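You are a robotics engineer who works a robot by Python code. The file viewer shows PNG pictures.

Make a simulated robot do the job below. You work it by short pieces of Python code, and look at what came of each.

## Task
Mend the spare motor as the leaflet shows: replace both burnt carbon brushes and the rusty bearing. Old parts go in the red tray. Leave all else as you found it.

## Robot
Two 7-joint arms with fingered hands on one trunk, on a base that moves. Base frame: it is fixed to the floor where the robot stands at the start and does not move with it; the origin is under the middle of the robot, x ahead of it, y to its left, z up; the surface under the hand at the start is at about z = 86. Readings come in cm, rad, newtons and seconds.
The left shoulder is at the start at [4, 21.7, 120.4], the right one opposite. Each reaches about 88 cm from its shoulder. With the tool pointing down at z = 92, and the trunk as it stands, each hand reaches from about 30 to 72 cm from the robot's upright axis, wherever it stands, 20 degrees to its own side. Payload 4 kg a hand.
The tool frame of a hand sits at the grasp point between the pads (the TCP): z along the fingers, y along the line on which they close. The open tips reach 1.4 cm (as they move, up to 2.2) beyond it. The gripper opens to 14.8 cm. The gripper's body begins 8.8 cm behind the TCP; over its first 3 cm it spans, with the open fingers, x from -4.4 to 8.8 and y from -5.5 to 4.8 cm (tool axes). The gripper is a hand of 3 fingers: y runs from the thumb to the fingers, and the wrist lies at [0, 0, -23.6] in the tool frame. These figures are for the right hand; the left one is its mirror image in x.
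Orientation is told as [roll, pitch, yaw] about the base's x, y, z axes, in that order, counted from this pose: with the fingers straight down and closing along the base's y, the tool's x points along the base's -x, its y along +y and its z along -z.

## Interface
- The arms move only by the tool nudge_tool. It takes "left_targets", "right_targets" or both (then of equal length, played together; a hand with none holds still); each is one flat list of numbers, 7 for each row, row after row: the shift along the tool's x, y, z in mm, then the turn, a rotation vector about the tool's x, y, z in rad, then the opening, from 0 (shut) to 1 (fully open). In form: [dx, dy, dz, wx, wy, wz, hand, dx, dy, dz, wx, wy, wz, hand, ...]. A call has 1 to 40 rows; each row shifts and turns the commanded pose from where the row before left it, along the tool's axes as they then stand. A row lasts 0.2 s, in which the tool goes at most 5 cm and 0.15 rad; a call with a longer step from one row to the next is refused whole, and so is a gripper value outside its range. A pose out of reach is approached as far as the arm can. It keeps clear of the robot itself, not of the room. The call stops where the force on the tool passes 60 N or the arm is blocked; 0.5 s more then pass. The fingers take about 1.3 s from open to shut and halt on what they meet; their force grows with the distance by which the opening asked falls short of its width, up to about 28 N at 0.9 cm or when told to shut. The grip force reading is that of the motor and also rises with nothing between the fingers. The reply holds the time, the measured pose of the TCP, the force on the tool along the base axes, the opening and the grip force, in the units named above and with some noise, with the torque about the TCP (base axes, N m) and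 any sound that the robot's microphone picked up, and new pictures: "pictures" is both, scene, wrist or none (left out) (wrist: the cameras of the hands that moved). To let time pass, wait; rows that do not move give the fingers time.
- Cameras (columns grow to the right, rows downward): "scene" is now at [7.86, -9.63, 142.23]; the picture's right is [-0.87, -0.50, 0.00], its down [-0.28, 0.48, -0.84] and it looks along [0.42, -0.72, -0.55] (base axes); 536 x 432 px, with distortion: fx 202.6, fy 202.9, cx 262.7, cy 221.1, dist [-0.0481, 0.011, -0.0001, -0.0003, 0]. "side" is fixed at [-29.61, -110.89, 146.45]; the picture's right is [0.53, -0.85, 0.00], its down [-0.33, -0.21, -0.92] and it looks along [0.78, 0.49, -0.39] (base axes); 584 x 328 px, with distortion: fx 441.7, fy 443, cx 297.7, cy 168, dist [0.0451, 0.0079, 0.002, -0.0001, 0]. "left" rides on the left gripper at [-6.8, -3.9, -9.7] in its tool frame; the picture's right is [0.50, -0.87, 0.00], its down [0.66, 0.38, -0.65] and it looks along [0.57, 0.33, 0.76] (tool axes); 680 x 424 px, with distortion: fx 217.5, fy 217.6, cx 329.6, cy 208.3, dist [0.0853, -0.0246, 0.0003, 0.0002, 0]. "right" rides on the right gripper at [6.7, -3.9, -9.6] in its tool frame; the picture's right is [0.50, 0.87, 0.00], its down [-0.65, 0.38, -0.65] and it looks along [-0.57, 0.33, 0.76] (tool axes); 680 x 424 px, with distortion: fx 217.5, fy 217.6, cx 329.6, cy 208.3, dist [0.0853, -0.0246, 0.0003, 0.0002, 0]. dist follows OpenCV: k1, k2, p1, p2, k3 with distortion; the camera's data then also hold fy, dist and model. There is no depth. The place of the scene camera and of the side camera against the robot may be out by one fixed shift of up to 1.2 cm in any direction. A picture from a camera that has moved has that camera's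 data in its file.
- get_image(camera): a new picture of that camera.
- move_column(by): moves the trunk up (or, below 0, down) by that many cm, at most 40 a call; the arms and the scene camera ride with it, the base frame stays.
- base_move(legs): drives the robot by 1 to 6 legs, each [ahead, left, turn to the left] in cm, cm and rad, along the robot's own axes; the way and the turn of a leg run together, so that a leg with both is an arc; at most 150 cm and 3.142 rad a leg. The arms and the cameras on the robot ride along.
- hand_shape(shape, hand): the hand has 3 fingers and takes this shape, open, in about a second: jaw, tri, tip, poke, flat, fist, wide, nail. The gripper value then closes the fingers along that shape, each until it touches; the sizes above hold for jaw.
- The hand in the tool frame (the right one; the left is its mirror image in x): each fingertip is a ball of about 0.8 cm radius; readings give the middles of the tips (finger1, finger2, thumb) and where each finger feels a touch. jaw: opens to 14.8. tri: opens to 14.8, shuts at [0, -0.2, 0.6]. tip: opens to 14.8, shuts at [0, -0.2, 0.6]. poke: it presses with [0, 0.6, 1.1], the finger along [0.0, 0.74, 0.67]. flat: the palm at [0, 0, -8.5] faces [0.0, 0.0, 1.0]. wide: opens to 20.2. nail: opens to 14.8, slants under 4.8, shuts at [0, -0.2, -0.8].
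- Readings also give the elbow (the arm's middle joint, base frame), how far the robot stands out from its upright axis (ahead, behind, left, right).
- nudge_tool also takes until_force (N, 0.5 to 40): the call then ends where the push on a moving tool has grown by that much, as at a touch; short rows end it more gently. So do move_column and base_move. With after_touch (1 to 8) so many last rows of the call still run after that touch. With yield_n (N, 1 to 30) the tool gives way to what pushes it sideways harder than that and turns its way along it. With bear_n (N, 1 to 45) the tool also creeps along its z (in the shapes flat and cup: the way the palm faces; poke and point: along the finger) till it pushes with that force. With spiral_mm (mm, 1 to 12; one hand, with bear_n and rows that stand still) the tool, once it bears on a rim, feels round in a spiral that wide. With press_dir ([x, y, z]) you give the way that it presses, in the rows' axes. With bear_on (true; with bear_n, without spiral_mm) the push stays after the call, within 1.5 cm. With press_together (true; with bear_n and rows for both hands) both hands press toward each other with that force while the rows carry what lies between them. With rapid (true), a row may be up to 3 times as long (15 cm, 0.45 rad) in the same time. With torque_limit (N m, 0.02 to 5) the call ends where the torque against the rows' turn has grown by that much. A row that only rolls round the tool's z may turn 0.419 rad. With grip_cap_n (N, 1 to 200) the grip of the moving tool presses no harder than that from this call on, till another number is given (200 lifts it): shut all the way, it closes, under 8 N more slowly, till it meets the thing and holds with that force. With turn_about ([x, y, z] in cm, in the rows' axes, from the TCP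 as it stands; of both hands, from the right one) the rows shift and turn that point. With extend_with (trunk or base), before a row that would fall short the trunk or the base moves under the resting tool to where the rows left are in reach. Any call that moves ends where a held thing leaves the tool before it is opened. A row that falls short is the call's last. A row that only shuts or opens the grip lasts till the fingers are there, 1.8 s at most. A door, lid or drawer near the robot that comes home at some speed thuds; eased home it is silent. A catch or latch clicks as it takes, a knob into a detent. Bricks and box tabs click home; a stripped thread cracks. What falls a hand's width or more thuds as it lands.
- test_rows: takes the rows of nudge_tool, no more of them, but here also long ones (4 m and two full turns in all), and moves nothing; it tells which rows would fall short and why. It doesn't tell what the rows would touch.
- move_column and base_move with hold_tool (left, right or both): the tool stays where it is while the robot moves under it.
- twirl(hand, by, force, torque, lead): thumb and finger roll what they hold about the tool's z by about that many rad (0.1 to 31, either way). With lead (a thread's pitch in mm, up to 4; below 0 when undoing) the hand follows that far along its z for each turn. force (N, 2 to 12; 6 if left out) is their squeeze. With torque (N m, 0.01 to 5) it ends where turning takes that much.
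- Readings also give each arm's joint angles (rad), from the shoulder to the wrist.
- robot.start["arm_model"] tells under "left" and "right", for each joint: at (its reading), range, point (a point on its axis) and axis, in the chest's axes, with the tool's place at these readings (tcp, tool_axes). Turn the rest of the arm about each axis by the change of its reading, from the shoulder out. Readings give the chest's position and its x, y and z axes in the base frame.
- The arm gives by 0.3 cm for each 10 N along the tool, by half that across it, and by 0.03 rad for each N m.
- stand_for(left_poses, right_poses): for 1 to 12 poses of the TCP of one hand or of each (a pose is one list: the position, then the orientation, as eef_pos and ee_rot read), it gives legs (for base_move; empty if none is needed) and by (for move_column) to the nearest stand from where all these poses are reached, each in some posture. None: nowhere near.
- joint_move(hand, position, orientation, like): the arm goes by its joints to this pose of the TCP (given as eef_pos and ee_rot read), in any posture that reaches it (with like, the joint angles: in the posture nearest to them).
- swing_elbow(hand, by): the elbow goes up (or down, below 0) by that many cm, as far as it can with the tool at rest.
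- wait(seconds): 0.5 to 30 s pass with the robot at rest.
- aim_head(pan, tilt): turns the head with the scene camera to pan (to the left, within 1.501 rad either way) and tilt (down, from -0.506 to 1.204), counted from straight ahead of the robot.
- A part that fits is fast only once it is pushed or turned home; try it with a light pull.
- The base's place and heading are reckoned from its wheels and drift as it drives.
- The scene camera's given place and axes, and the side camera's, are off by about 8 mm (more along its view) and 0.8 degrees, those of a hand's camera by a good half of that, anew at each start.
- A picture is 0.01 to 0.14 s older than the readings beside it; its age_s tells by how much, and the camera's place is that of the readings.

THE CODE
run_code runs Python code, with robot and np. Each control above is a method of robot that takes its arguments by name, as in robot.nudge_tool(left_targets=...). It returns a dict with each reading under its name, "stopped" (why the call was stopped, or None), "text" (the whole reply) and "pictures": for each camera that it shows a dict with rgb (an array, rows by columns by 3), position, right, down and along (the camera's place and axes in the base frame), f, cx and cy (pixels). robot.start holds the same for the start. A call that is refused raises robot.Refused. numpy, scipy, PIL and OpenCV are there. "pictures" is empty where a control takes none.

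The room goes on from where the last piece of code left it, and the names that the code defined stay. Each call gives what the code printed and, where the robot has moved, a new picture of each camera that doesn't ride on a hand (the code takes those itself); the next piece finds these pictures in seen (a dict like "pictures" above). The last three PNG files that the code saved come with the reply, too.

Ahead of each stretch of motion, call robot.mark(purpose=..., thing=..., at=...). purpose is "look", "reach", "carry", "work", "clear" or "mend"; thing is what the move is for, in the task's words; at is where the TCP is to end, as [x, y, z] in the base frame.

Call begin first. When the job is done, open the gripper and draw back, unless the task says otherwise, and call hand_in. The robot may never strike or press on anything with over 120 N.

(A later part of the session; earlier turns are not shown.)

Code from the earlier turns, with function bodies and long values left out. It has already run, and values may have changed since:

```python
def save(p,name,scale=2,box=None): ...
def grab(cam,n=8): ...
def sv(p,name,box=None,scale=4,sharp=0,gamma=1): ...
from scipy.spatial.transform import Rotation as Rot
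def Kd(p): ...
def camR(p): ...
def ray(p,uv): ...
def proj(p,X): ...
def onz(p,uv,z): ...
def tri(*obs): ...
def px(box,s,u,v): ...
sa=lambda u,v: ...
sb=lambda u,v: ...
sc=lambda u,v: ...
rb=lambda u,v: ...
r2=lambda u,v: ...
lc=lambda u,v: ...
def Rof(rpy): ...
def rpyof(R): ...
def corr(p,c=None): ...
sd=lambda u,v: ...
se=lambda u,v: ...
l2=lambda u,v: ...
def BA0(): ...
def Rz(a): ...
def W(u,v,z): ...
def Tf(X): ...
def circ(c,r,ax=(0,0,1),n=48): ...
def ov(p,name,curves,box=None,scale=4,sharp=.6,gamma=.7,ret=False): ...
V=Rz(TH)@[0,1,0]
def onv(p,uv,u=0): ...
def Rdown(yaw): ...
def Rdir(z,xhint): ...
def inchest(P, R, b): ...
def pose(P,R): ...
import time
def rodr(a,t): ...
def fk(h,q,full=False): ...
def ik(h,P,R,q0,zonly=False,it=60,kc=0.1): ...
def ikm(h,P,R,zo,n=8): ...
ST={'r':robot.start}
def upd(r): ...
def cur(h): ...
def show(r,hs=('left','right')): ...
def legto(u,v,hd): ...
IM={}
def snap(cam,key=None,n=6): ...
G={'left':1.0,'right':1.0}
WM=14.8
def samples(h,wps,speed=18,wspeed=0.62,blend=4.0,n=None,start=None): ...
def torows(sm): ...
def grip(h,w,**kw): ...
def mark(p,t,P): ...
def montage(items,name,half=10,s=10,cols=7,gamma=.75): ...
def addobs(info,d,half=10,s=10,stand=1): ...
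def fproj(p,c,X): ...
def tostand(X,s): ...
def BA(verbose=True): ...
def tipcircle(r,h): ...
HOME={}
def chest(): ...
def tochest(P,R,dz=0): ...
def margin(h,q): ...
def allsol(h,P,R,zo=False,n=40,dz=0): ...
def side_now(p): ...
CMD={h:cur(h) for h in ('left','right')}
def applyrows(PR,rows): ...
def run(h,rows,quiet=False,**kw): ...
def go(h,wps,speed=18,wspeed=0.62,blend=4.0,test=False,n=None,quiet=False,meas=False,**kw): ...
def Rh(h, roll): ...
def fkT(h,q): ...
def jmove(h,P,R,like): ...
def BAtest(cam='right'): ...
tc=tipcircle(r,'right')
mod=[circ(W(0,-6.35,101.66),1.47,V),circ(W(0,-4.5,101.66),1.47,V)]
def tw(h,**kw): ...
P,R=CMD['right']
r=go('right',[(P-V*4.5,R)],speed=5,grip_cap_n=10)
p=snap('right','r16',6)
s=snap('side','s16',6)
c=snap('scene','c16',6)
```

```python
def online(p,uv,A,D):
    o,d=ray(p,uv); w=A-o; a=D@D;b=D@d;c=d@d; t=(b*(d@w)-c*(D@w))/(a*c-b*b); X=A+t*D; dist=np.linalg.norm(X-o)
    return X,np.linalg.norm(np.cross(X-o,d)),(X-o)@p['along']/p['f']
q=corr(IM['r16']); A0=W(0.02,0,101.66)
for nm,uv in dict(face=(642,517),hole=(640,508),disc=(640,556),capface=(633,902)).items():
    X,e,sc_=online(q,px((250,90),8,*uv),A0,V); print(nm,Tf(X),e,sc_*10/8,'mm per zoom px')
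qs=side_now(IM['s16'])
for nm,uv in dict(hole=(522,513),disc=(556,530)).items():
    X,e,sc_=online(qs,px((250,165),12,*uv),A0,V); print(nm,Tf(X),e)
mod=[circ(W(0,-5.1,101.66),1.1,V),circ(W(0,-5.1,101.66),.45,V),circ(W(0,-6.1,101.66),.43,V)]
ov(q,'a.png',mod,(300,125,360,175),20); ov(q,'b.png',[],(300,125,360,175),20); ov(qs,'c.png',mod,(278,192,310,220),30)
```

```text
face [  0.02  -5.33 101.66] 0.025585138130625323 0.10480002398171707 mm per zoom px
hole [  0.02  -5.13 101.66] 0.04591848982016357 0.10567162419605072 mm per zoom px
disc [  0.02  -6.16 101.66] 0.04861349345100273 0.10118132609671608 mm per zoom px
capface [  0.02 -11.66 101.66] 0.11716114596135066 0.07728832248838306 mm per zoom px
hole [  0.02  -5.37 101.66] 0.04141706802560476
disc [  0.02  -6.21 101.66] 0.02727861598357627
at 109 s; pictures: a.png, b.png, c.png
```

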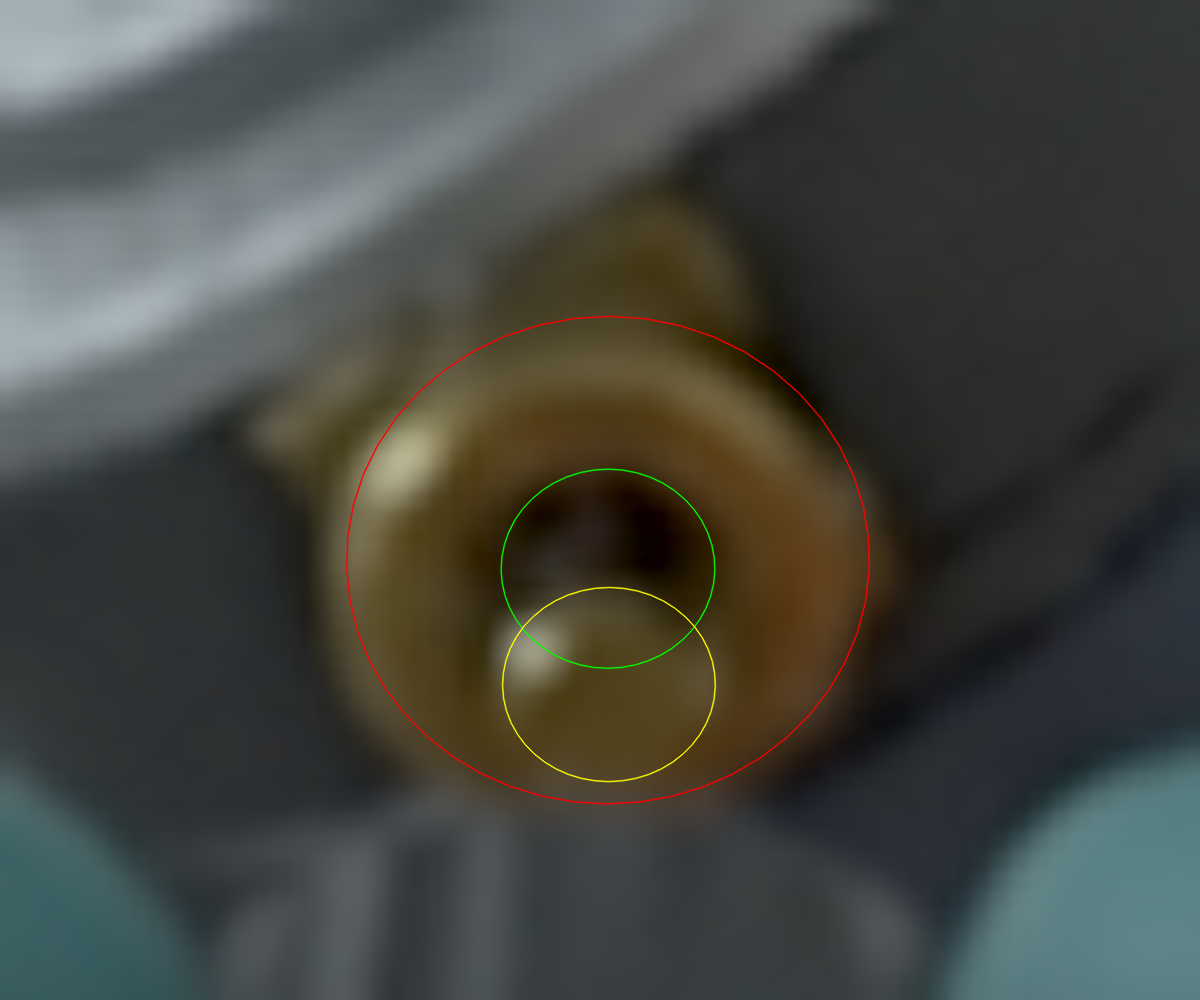

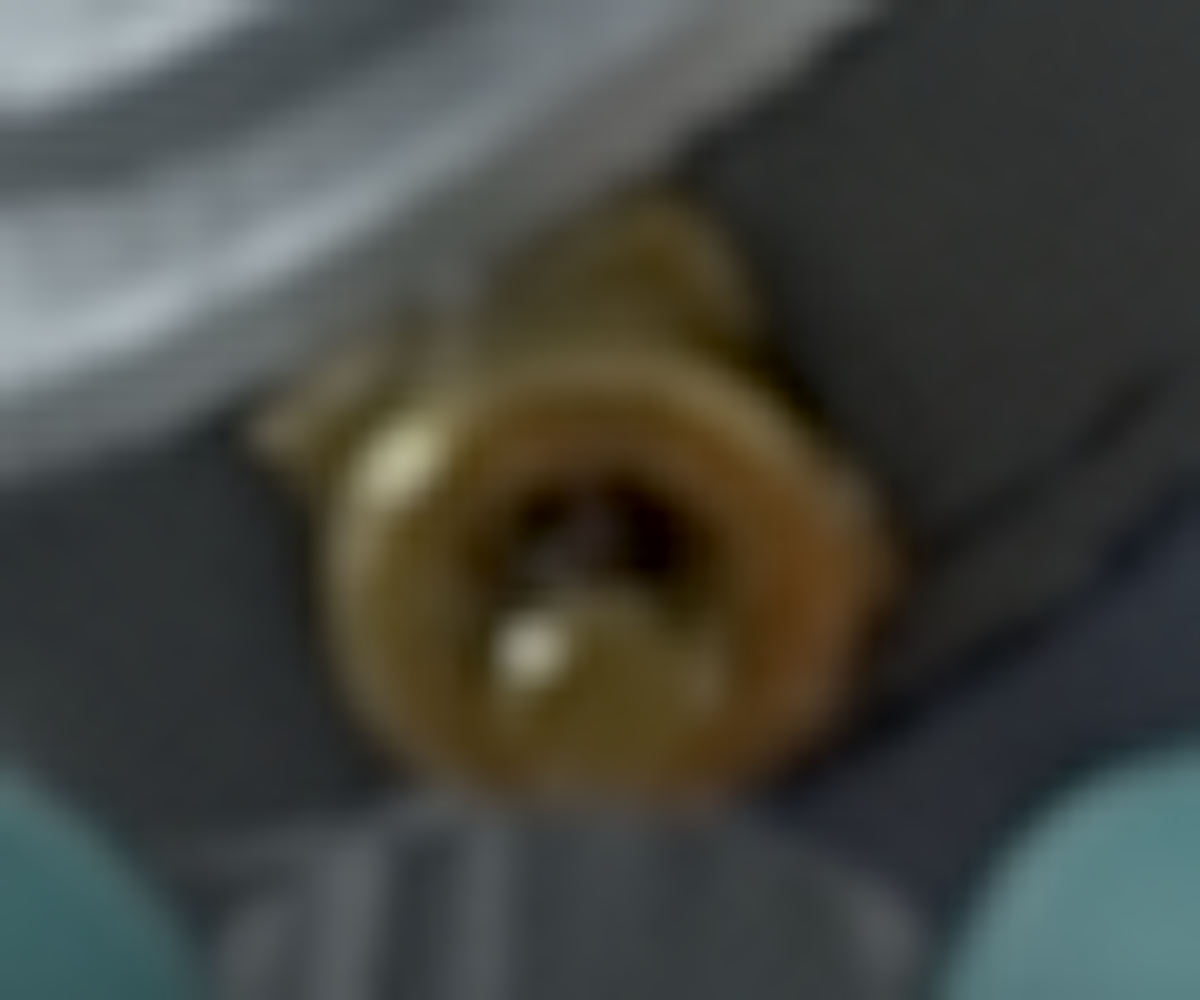

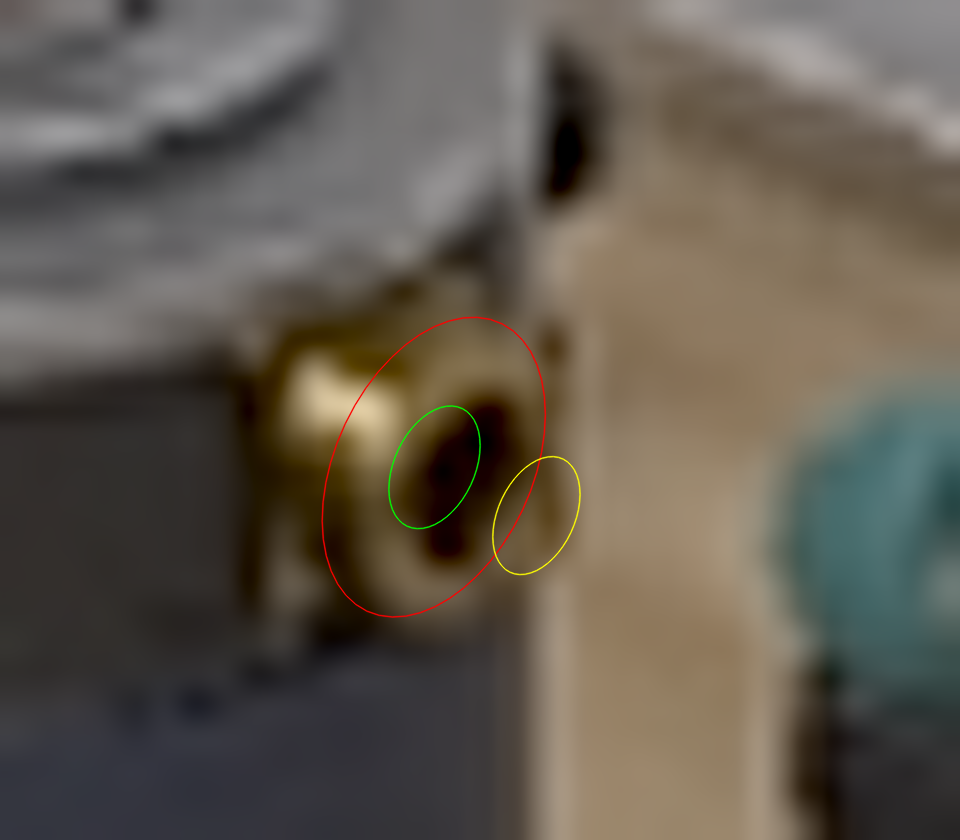

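```python
P,R=CMD['right']
Rp=Rdown(np.radians(150))
Rmid=R@Rot.from_rotvec(0.6*Rot.from_matrix(R.T@Rp).as_rotvec()).as_matrix()
wp=[(W(-6,-16,99.5),Rmid),(W(-9.5,-16.5,93),Rp),(W(-9.5,-16.5,88.7),Rp)]
sm=samples('right',wp,18,start=(P,R,0))
t=robot.test_rows(right_targets=torows(sm))['text']; print(len(sm),t)
def clearance(sm,h='right'):
    sx=1 if h=='right' else -1
    for P_,R_,g in sm[::2]: print('  tcp',Tf(P_),'cam',Tf(P_+R_@[7.2*sx,-4.2,-9.6]),'wrist',Tf(P_+R_@[0,0,-23.6]))
clearance(sm)
```

```text
19 every row is in reach
right fingertips at the last pose, as now bent (base frame): [[28.7, -77.2, 88.2], [26.2, -74.8, 88.0], [29.6, -73.6, 88.0]]
  tcp [ -0.   -11.61 101.59] cam [  4.04 -21.22 108.87] wrist [ -0.06 -35.21 101.59]
  tcp [ -0.85 -12.23 101.29] cam [  3.08 -21.2  109.41] wrist [ -2.45 -35.6  104.16]
  tcp [ -2.15 -13.18 100.84] cam [  1.81 -20.98 110.07] wrist [ -5.65 -35.34 108.18]
  tcp [ -3.45 -14.13 100.39] cam [  0.79 -20.59 110.49] wrist [ -8.19 -34.1  112.05]
  tcp [ -4.75 -15.09  99.93] cam [ -0.01 -20.11 110.61] wrist [-10.   -32.01 115.53]
  tcp [ -6.03 -15.91  99.2 ] cam [ -0.58 -19.49 110.12] wrist [-11.03 -29.1  118.12]
  tcp [ -7.19 -16.17  97.29] cam [ -0.88 -18.38 108.11] wrist [-11.2  -25.16 118.74]
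  tcp [ -8.33 -16.33  95.18] cam [ -1.05 -17.33 105.55] wrist [-10.67 -20.88 118.22]
  tcp [ -9.39 -16.48  92.76] cam [ -1.15 -16.53 102.44] wrist [ -9.63 -16.89 116.35]
  tcp [ -9.5 -16.5  88.7] cam [ -1.16 -16.46  98.3 ] wrist [ -9.5 -16.5 112.3]
at 109 s; pictures: scene, side
```

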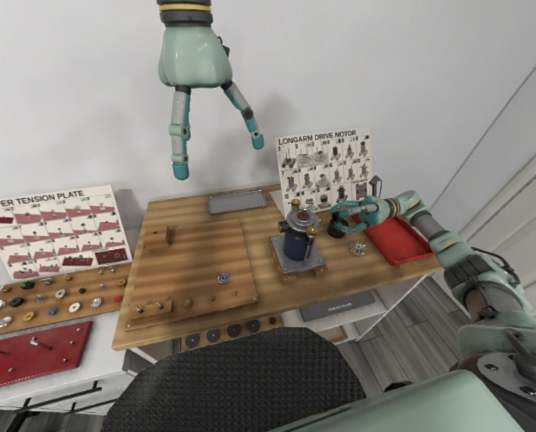

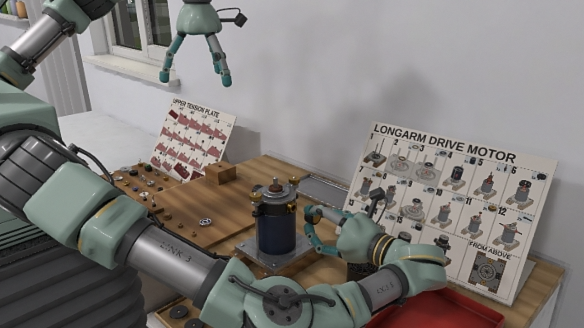

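```python
go('right',wp,speed=18)
r=go('right',[(W(-9.5,-16.5,87.0),Rp)],speed=1.6,until_force=2.5); print(r['right_fingertips'],Tf(r['right_elbow']))
p=snap('right','r17',4); s=snap('side','s17',6)
ov(corr(p),'a.png',[],(200,90,460,310),5); sv(s,'b.png',(240,210,360,328),9,.6,.7)
```

```text
t 113.3 stopped None
  right T [ -9.4  -16.53  88.72] z-axis [0.001, -0.005, -1.0] x-axis [0.865, -0.502, 0.003] F [-0.55 -0.32  0.5 ] M [-0.01  0.01  0.  ] w 2.71 g 7.7 q [ 0.7   1.24 -0.78  2.09 -2.5   2.03 -0.99]
  > right joints allow a turn about the tool's z of: [4.189, -2.094]
   right_touch [[1.41, 0.77, 0.53], [-1.33, 0.65, 0.61], [-0.06, -1.56, 0.6]]
   meas-cmd [ 0.1  -0.03  0.02] [-4.96 -0.59 -2.  ]
t 115.1 stopped stopped in row 6 (right hand): the force on the tool changed by as much as was asked; the commanded pose now lies on the row's line, as far along as the tool got
  right T [ -9.29 -16.38  87.65] z-axis [-0.0, -0.007, -1.0] x-axis [0.864, -0.503, 0.003] F [-0.66 -0.24  0.1 ] M [0.01 0.   0.01] w 2.73 g 8.4 q [ 0.68  1.23 -0.78  2.08 -2.51  2.   -0.98]
  > right joints allow a turn about the tool's z of: [4.189, -2.094]
  > stopped in row 6 (right hand): the force on the tool changed by as much as was asked; the commanded pose now lies on the row's line, as far along as the tool got
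   right_touch [[1.41, 0.64, 0.42], [-1.31, 0.6, 0.55], [-0.02, -1.7, 0.61]]
   meas-cmd [0. 0. 0.] [0. 0. 0.]
[[1.74, 1.08, 0.58], [-1.76, 1.05, 0.62], [0.02, -2.19, 0.59]] [-32.27 -32.42 110.76]
at 115 s; pictures: scene, side, a.png, b.png
```

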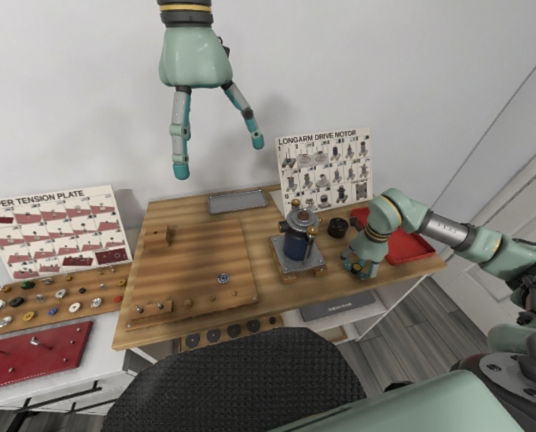

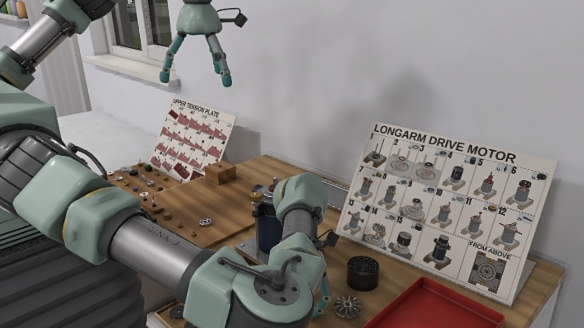

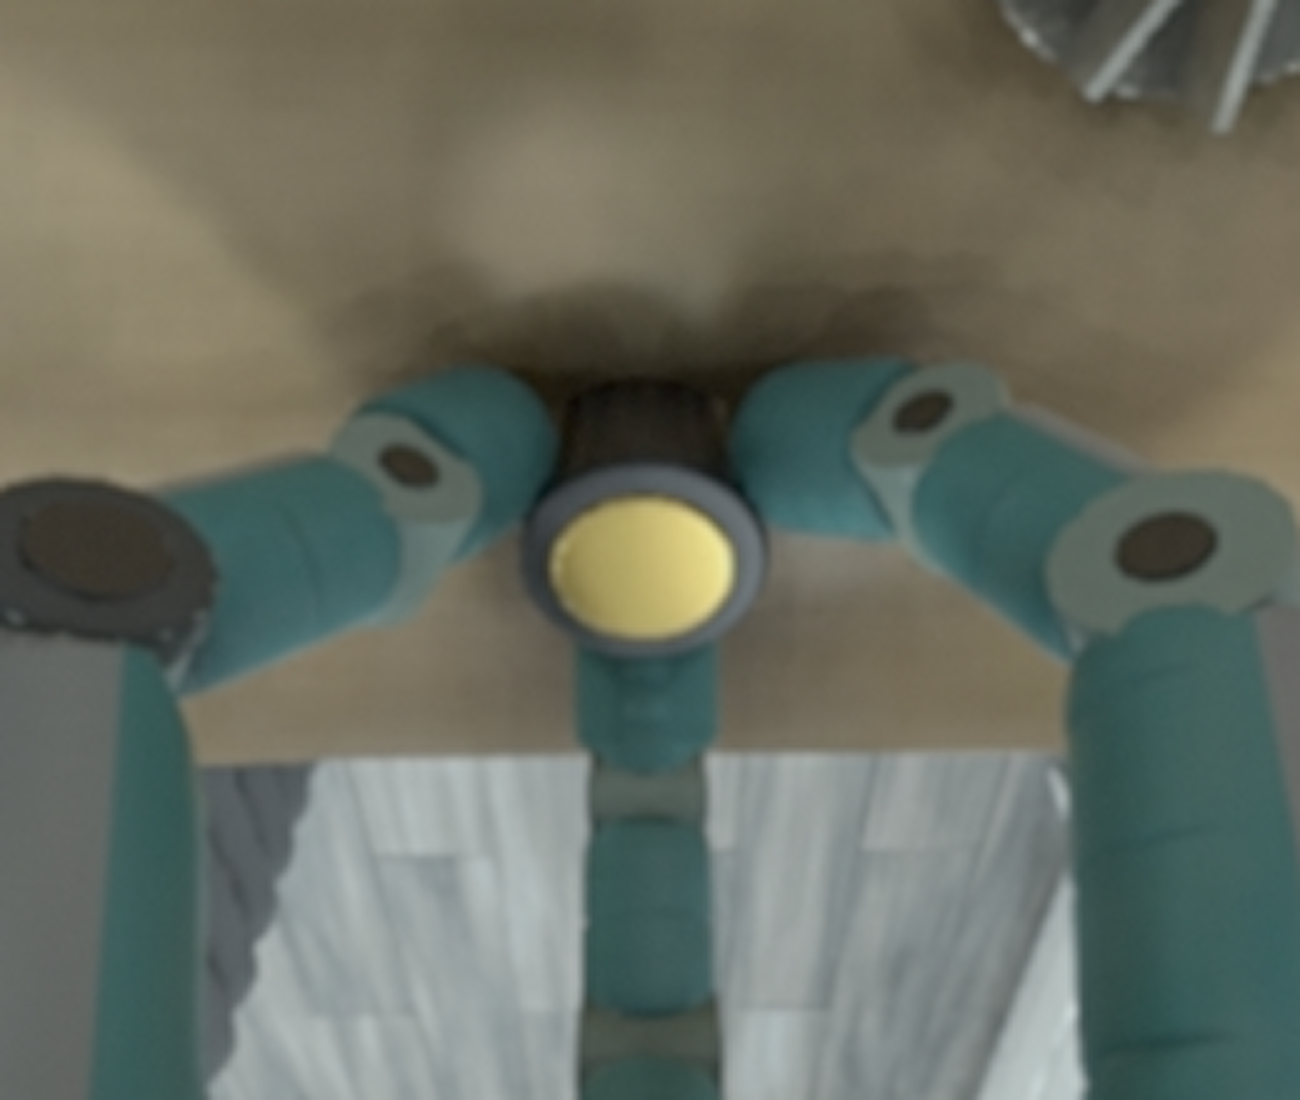

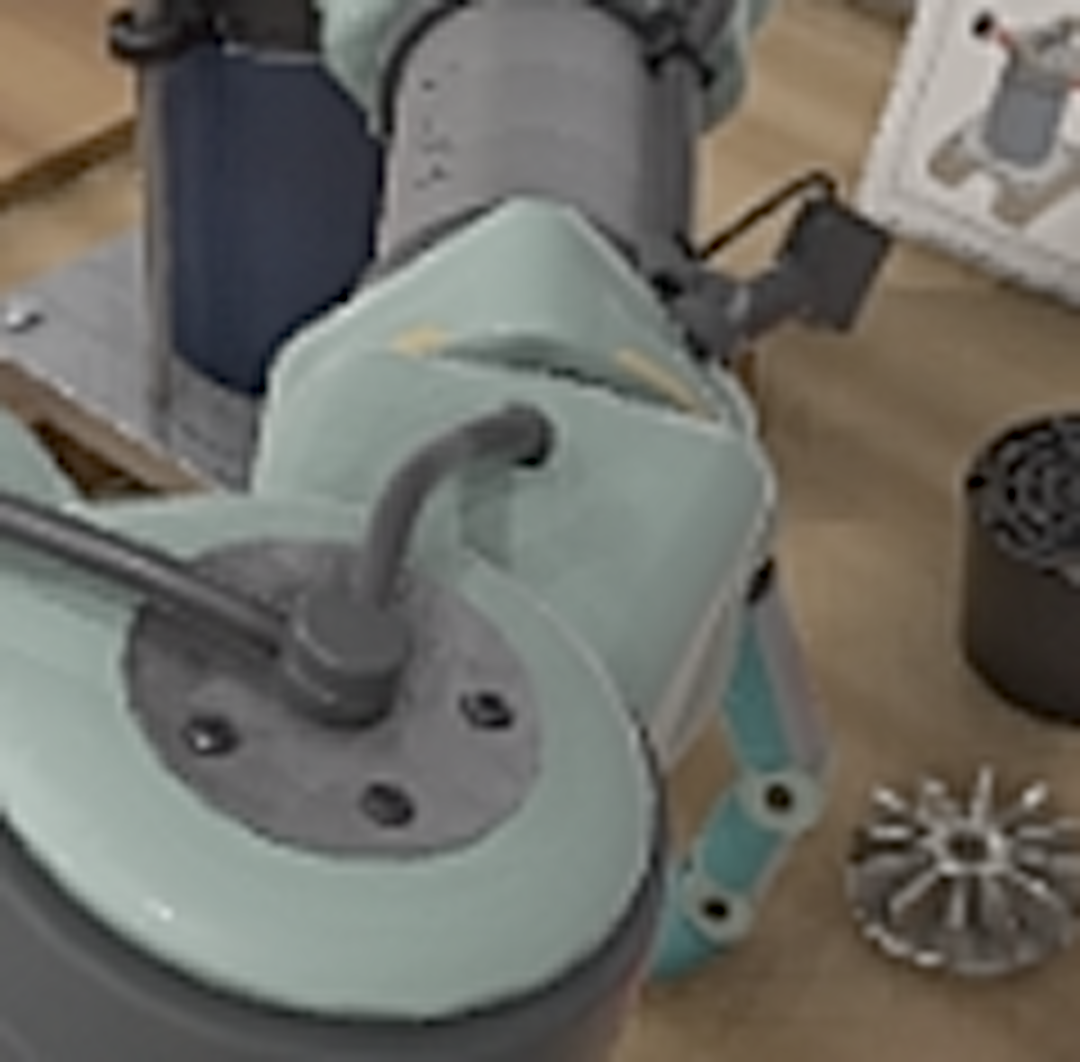

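```python
HOME['capR_park']=(cur('right'),tipcircle(ST['r'],'right'))
P,R=CMD['right']
mark('clear','right brush cap',P+[0,0,5])
grip('right',4.4,quiet=True)
RH=Rh('right',90)
mark('reach','right burnt brush',W(0,-6.3,101.66))
Rmid=R@Rot.from_rotvec(0.45*Rot.from_matrix(R.T@RH).as_rotvec()).as_matrix()
wp=[(P+[0,0,5.5],R),(W(-5,-15.5,99.5),Rmid),(W(0,-11.5,101.66),RH)]
sm=samples('right',wp,18,start=(P,R,G['right'])); t=robot.test_rows(right_targets=torows(sm))['text']; print(t); clearance(sm)
if 'every row' in t:
    go('right',wp)
    r=upd(robot.hand_shape(shape='nail',hand='right')); G['right']=1.0; print(r['right_fingertips'],r['right_gripper_width'])
    r=go('right',[(W(0,-9.5,101.66),RH,2.4)],n=6); print(r['right_fingertips'],tipcircle(r,'right'))
    p=snap('right','r18',6); s=snap('side','s18',6); c=snap('scene','c18',6)
    ov(corr(p),'a.png',[],(200,90,460,310),5); sv(s,'b.png',(250,165,370,265),10,.6,.7); sv(c,'c.png',(280,190,370,250),14,.6,.7)
```

```text
every row is in reach
right fingertips at the last pose, as now bent (base frame): [[40.7, -72.3, 100.1], [35.7, -71.2, 100.1], [38.2, -71.8, 104.6]]
  tcp [ -9.29 -16.38  87.65] cam [ -0.95 -16.31  97.25] wrist [ -9.28 -16.22 111.25]
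  tcp [ -9.22 -16.36  92.15] cam [ -0.91 -16.38 101.77] wrist [ -9.28 -16.48 115.75]
  tcp [ -7.98 -16.11  95.08] cam [ -0.16 -17.64 104.98] wrist [ -9.17 -20.92 118.16]
  tcp [ -6.53 -15.81  97.24] cam [  0.83 -19.19 107.04] wrist [ -8.64 -25.96 118.44]
  tcp [ -5.08 -15.42  99.22] cam [  1.95 -20.59 108.47] wrist [ -7.64 -30.35 117.31]
  tcp [ -3.68 -14.44 100.07] cam [  3.17 -21.24 108.35] wrist [ -6.18 -33.32 114.02]
  tcp [ -2.29 -13.33 100.67] cam [  4.55 -21.49 107.62] wrist [ -4.22 -35.06 109.69]
  tcp [ -0.91 -12.22 101.27] cam [  6.1  -21.39 106.62] wrist [ -1.8  -35.53 104.89]
  tcp [ -0.   -11.5  101.66] cam [  7.2  -21.1  105.86] wrist [ -0.   -35.1  101.66]
t 120.8 stopped None
  right T [ -0.13 -11.56 101.63] z-axis [-0.004, 1.0, 0.007] x-axis [1.0, 0.004, 0.003] F [-0.2   0.47  1.  ] M [0.02 0.01 0.01] w 4.38 g 0.0 q [ 0.64  0.95 -0.46  1.06 -1.31  2.17 -2.35]
  > right joints allow a turn about the tool's z of: [5.585, -0.524]
   meas-cmd [-0.13 -0.06 -0.03] [ 7.21 -2.98  4.42]
[[6.97, 4.07, 0.64], [-6.99, 3.97, 0.69], [0.03, -8.16, 0.58]] 14.21
t 123.5 stopped None
  right T [ -0.15  -9.45 101.6 ] z-axis [-0.004, 1.0, 0.007] x-axis [1.0, 0.004, 0.005] F [-0.21  0.98  0.4 ] M [0.01 0.   0.02] w 4.75 g 0.1 q [ 0.6   0.94 -0.42  1.15 -1.27  2.07 -2.26]
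  > right joints allow a turn about the tool's z of: [5.585, -0.698]
   meas-cmd [-0.15  0.05 -0.06] [ 7.21 -4.98  4.43]
[[2.01, 1.18, -0.84], [-2.31, 1.31, -0.81], [-0.04, -3.64, -0.23]] (array([-0.21, -0.72, -0.63]), np.float64(2.9228057924563497))
at 124 s; pictures: scene, side, a.png, b.png, c.png
```

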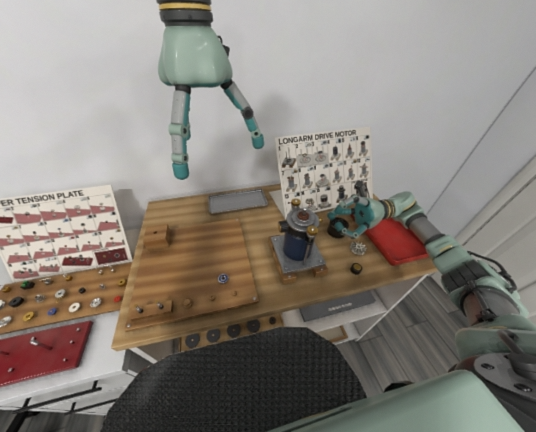

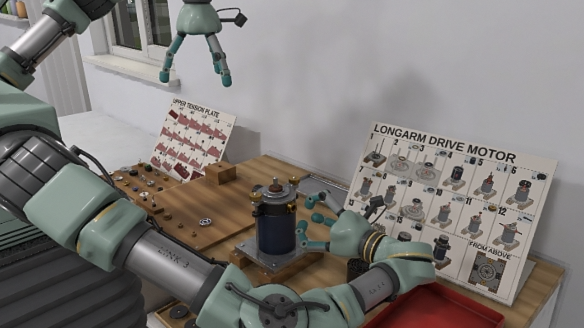

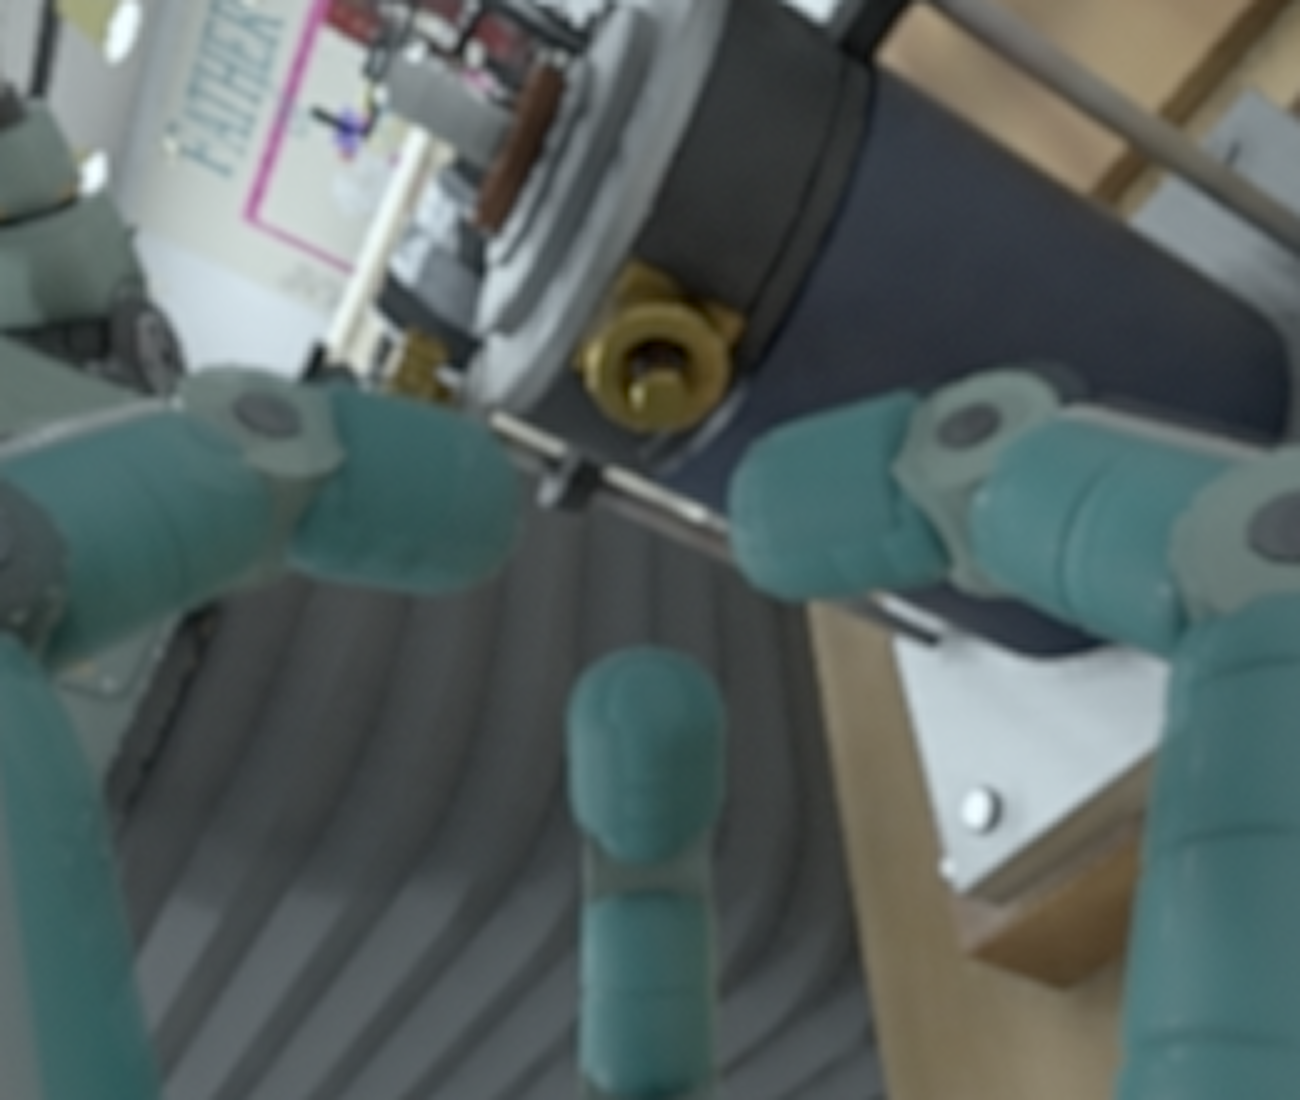

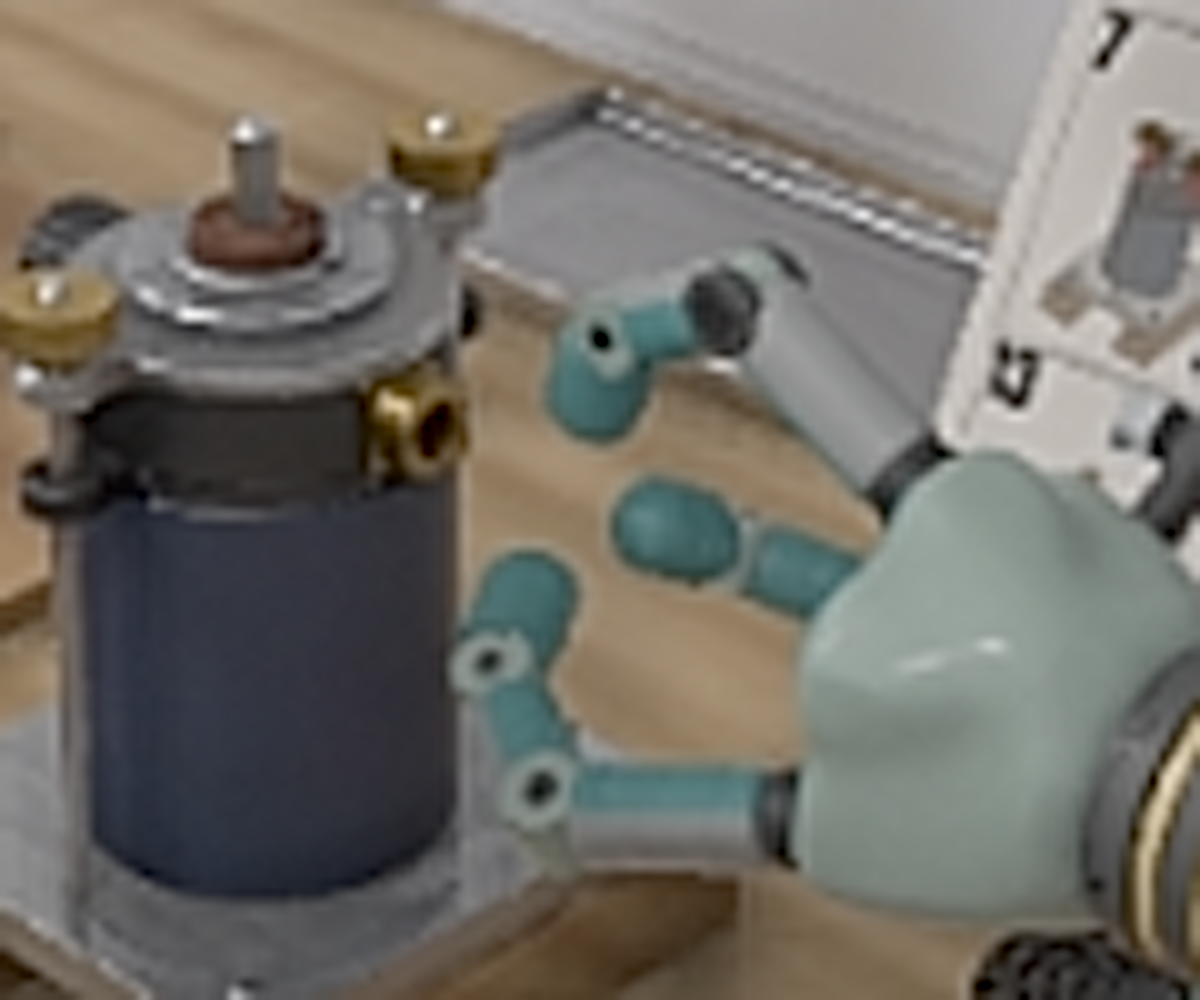

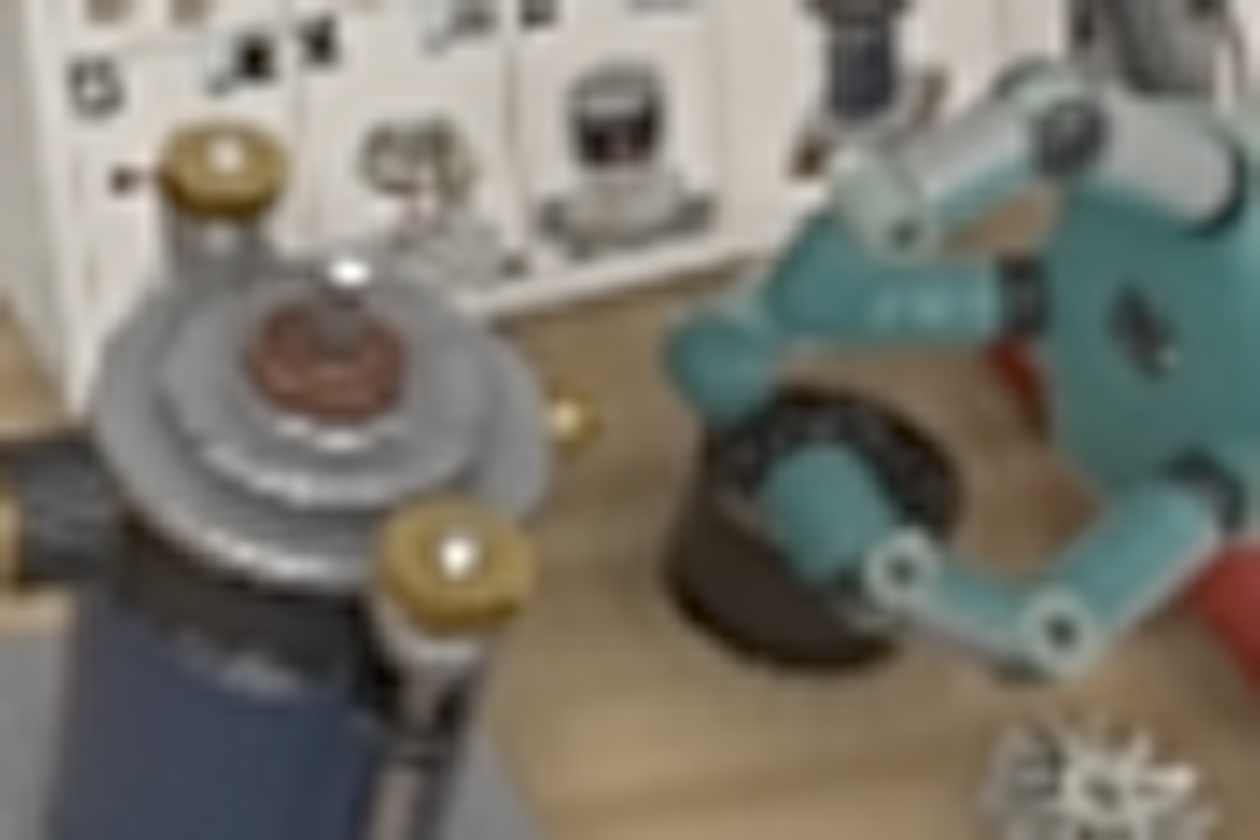

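```python
r=go('right',[(W(0.1,-7.4,101.68),RH,1.6)],n=6); print(r['right_fingertips'],tipcircle(r,'right'))
p=snap('right','r19',6); s=snap('side','s19',6)
mod=[circ(W(0,-5.4,101.66),1.1,V),circ(W(0,-6.15,101.66),.45,V)]
P,R=cur('right'); tips=[(P+R@np.array(t))[None] for t in r['right_fingertips']]
ov(corr(p),'a.png',mod+tips,(260,130,400,260),9); ov(side_now(s),'b.png',mod+tips,(270,180,340,245),16)
```

```text
t 125.5 stopped None
  right T [ -0.18  -7.37 101.61] z-axis [-0.004, 1.0, 0.007] x-axis [1.0, 0.004, 0.005] F [ 0.08  0.12 -0.3 ] M [0.03 0.01 0.02] w 1.58 g 0.0 q [ 0.57  0.92 -0.39  1.23 -1.24  1.98 -2.18]
  > right joints allow a turn about the tool's z of: [5.411, -0.698]
   meas-cmd [-0.28  0.03 -0.07] [ 7.21 -4.98  4.43]
[[1.25, 0.86, -0.93], [-1.29, 0.77, -0.93], [-0.1, -1.6, -0.83]] (array([ 0.01, -0.06, -0.9 ]), np.float64(1.5434983106568771))
at 126 s; pictures: scene, side, a.png, b.png
```

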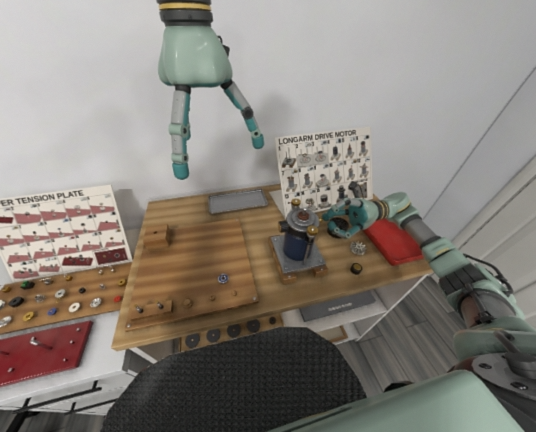

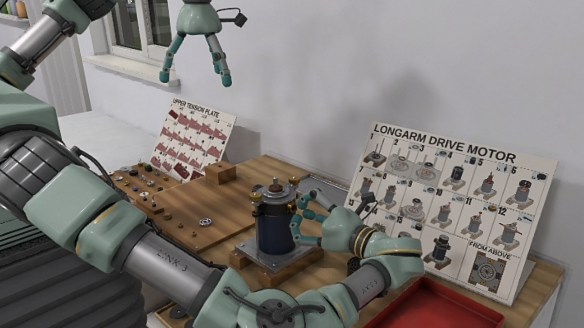

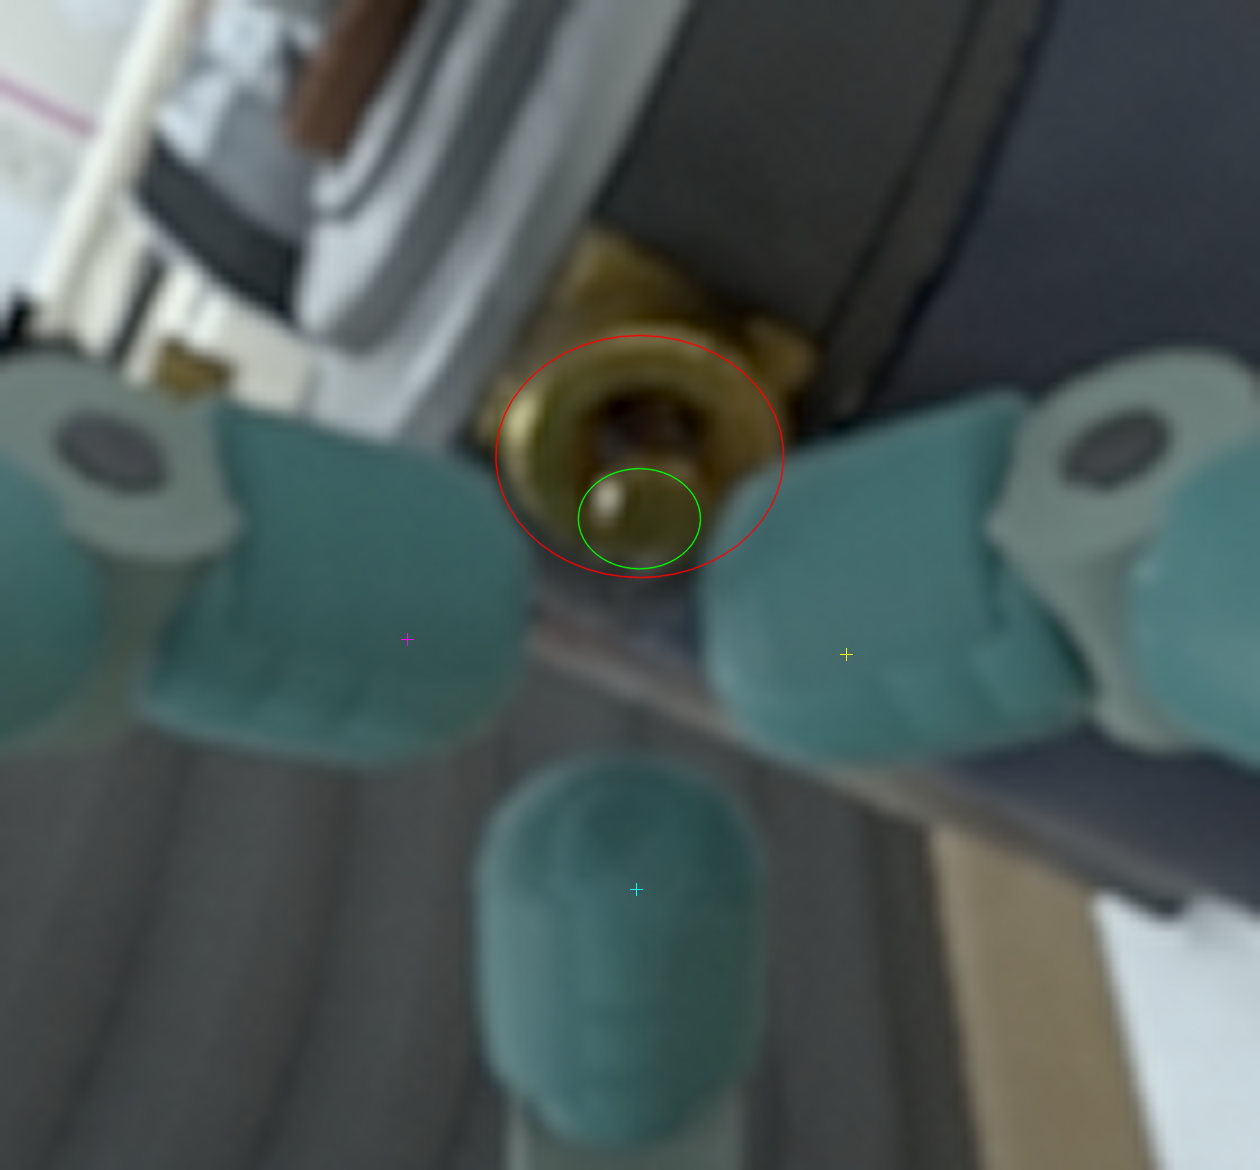

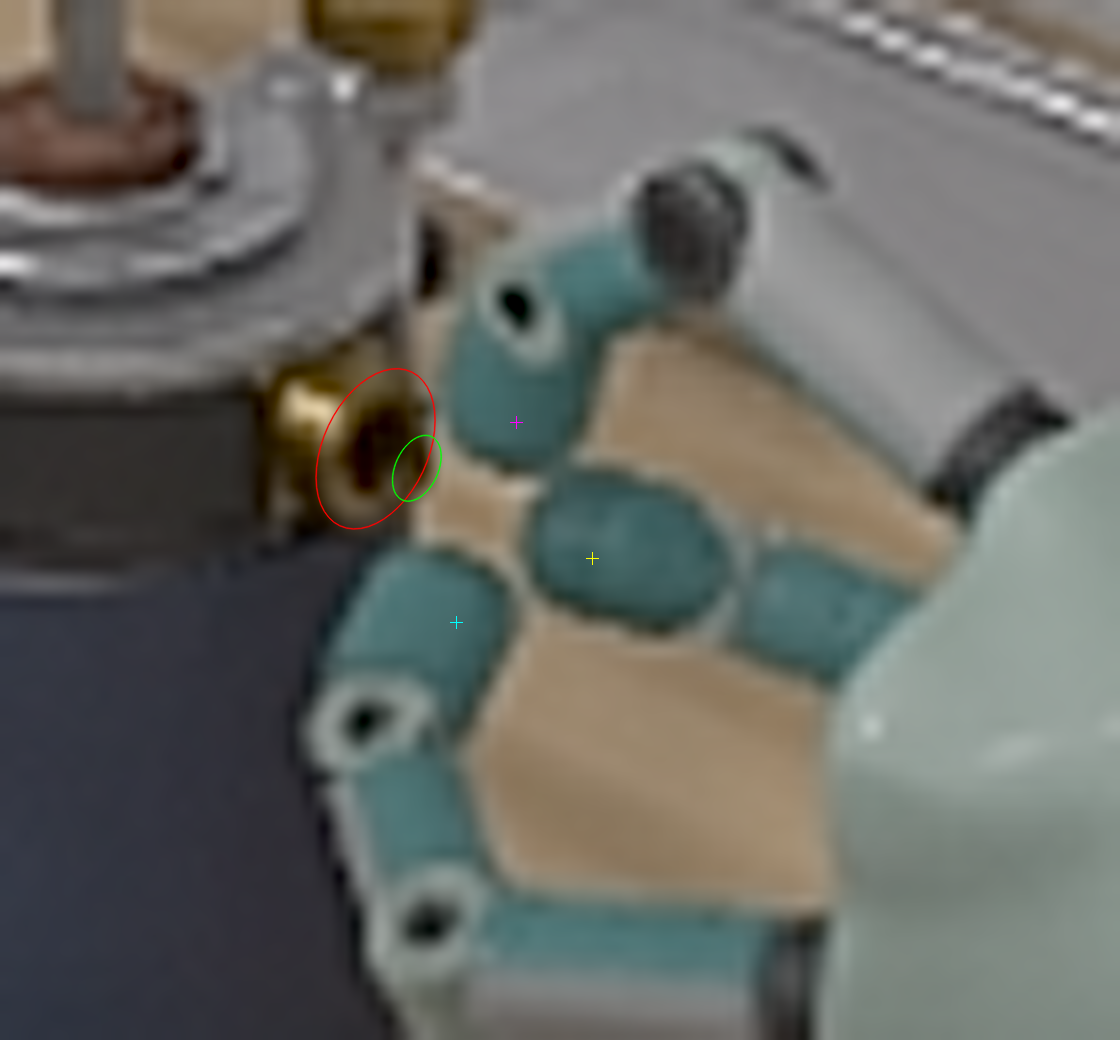

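```python
r=go('right',[(W(0.25,-6.8,101.72),RH,1.6),(W(0.25,-4.9,101.72),RH,1.6)],speed=1.6,blend=.3,until_force=2.5); print(r['right_fingertips'],tipcircle(r,'right'))
p=snap('right','r20',6); s=snap('side','s20',6)
P,R=cur('right'); tips=[(P+R@np.array(t))[None] for t in r['right_fingertips']]
ov(corr(p),'a.png',mod+tips,(260,130,400,260),9); ov(side_now(s),'b.png',mod+tips,(270,180,340,245),16)
```

```text
t 128.2 stopped stopped in row 10 (right hand): the force on the tool changed by as much as was asked; the commanded pose now lies on the row's line, as far along as the tool got
  right T [  0.01  -5.25 101.64] z-axis [-0.005, 1.0, 0.006] x-axis [1.0, 0.005, 0.004] F [-0.21 -1.89  0.1 ] M [ 0.02 -0.01  0.02] w 1.62 g 0.0 q [ 0.55  0.89 -0.37  1.3  -1.23  1.9  -2.1 ]
  > right joints allow a turn about the tool's z of: [5.411, -0.873]
  > stopped in row 10 (right hand): the force on the tool changed by as much as was asked; the commanded pose now lies on the row's line, as far along as the tool got
   right_touch [None, [-0.79, 0.75, -0.14], None]
   meas-cmd [0. 0. 0.] [0. 0. 0.]
[[1.42, 0.77, -0.82], [-1.33, 0.85, -0.94], [-0.1, -1.6, -0.83]] (array([ 0.02, -0.01, -0.86]), np.float64(1.5992482164521173))
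at 128 s; pictures: scene, side, a.png, b.png
```

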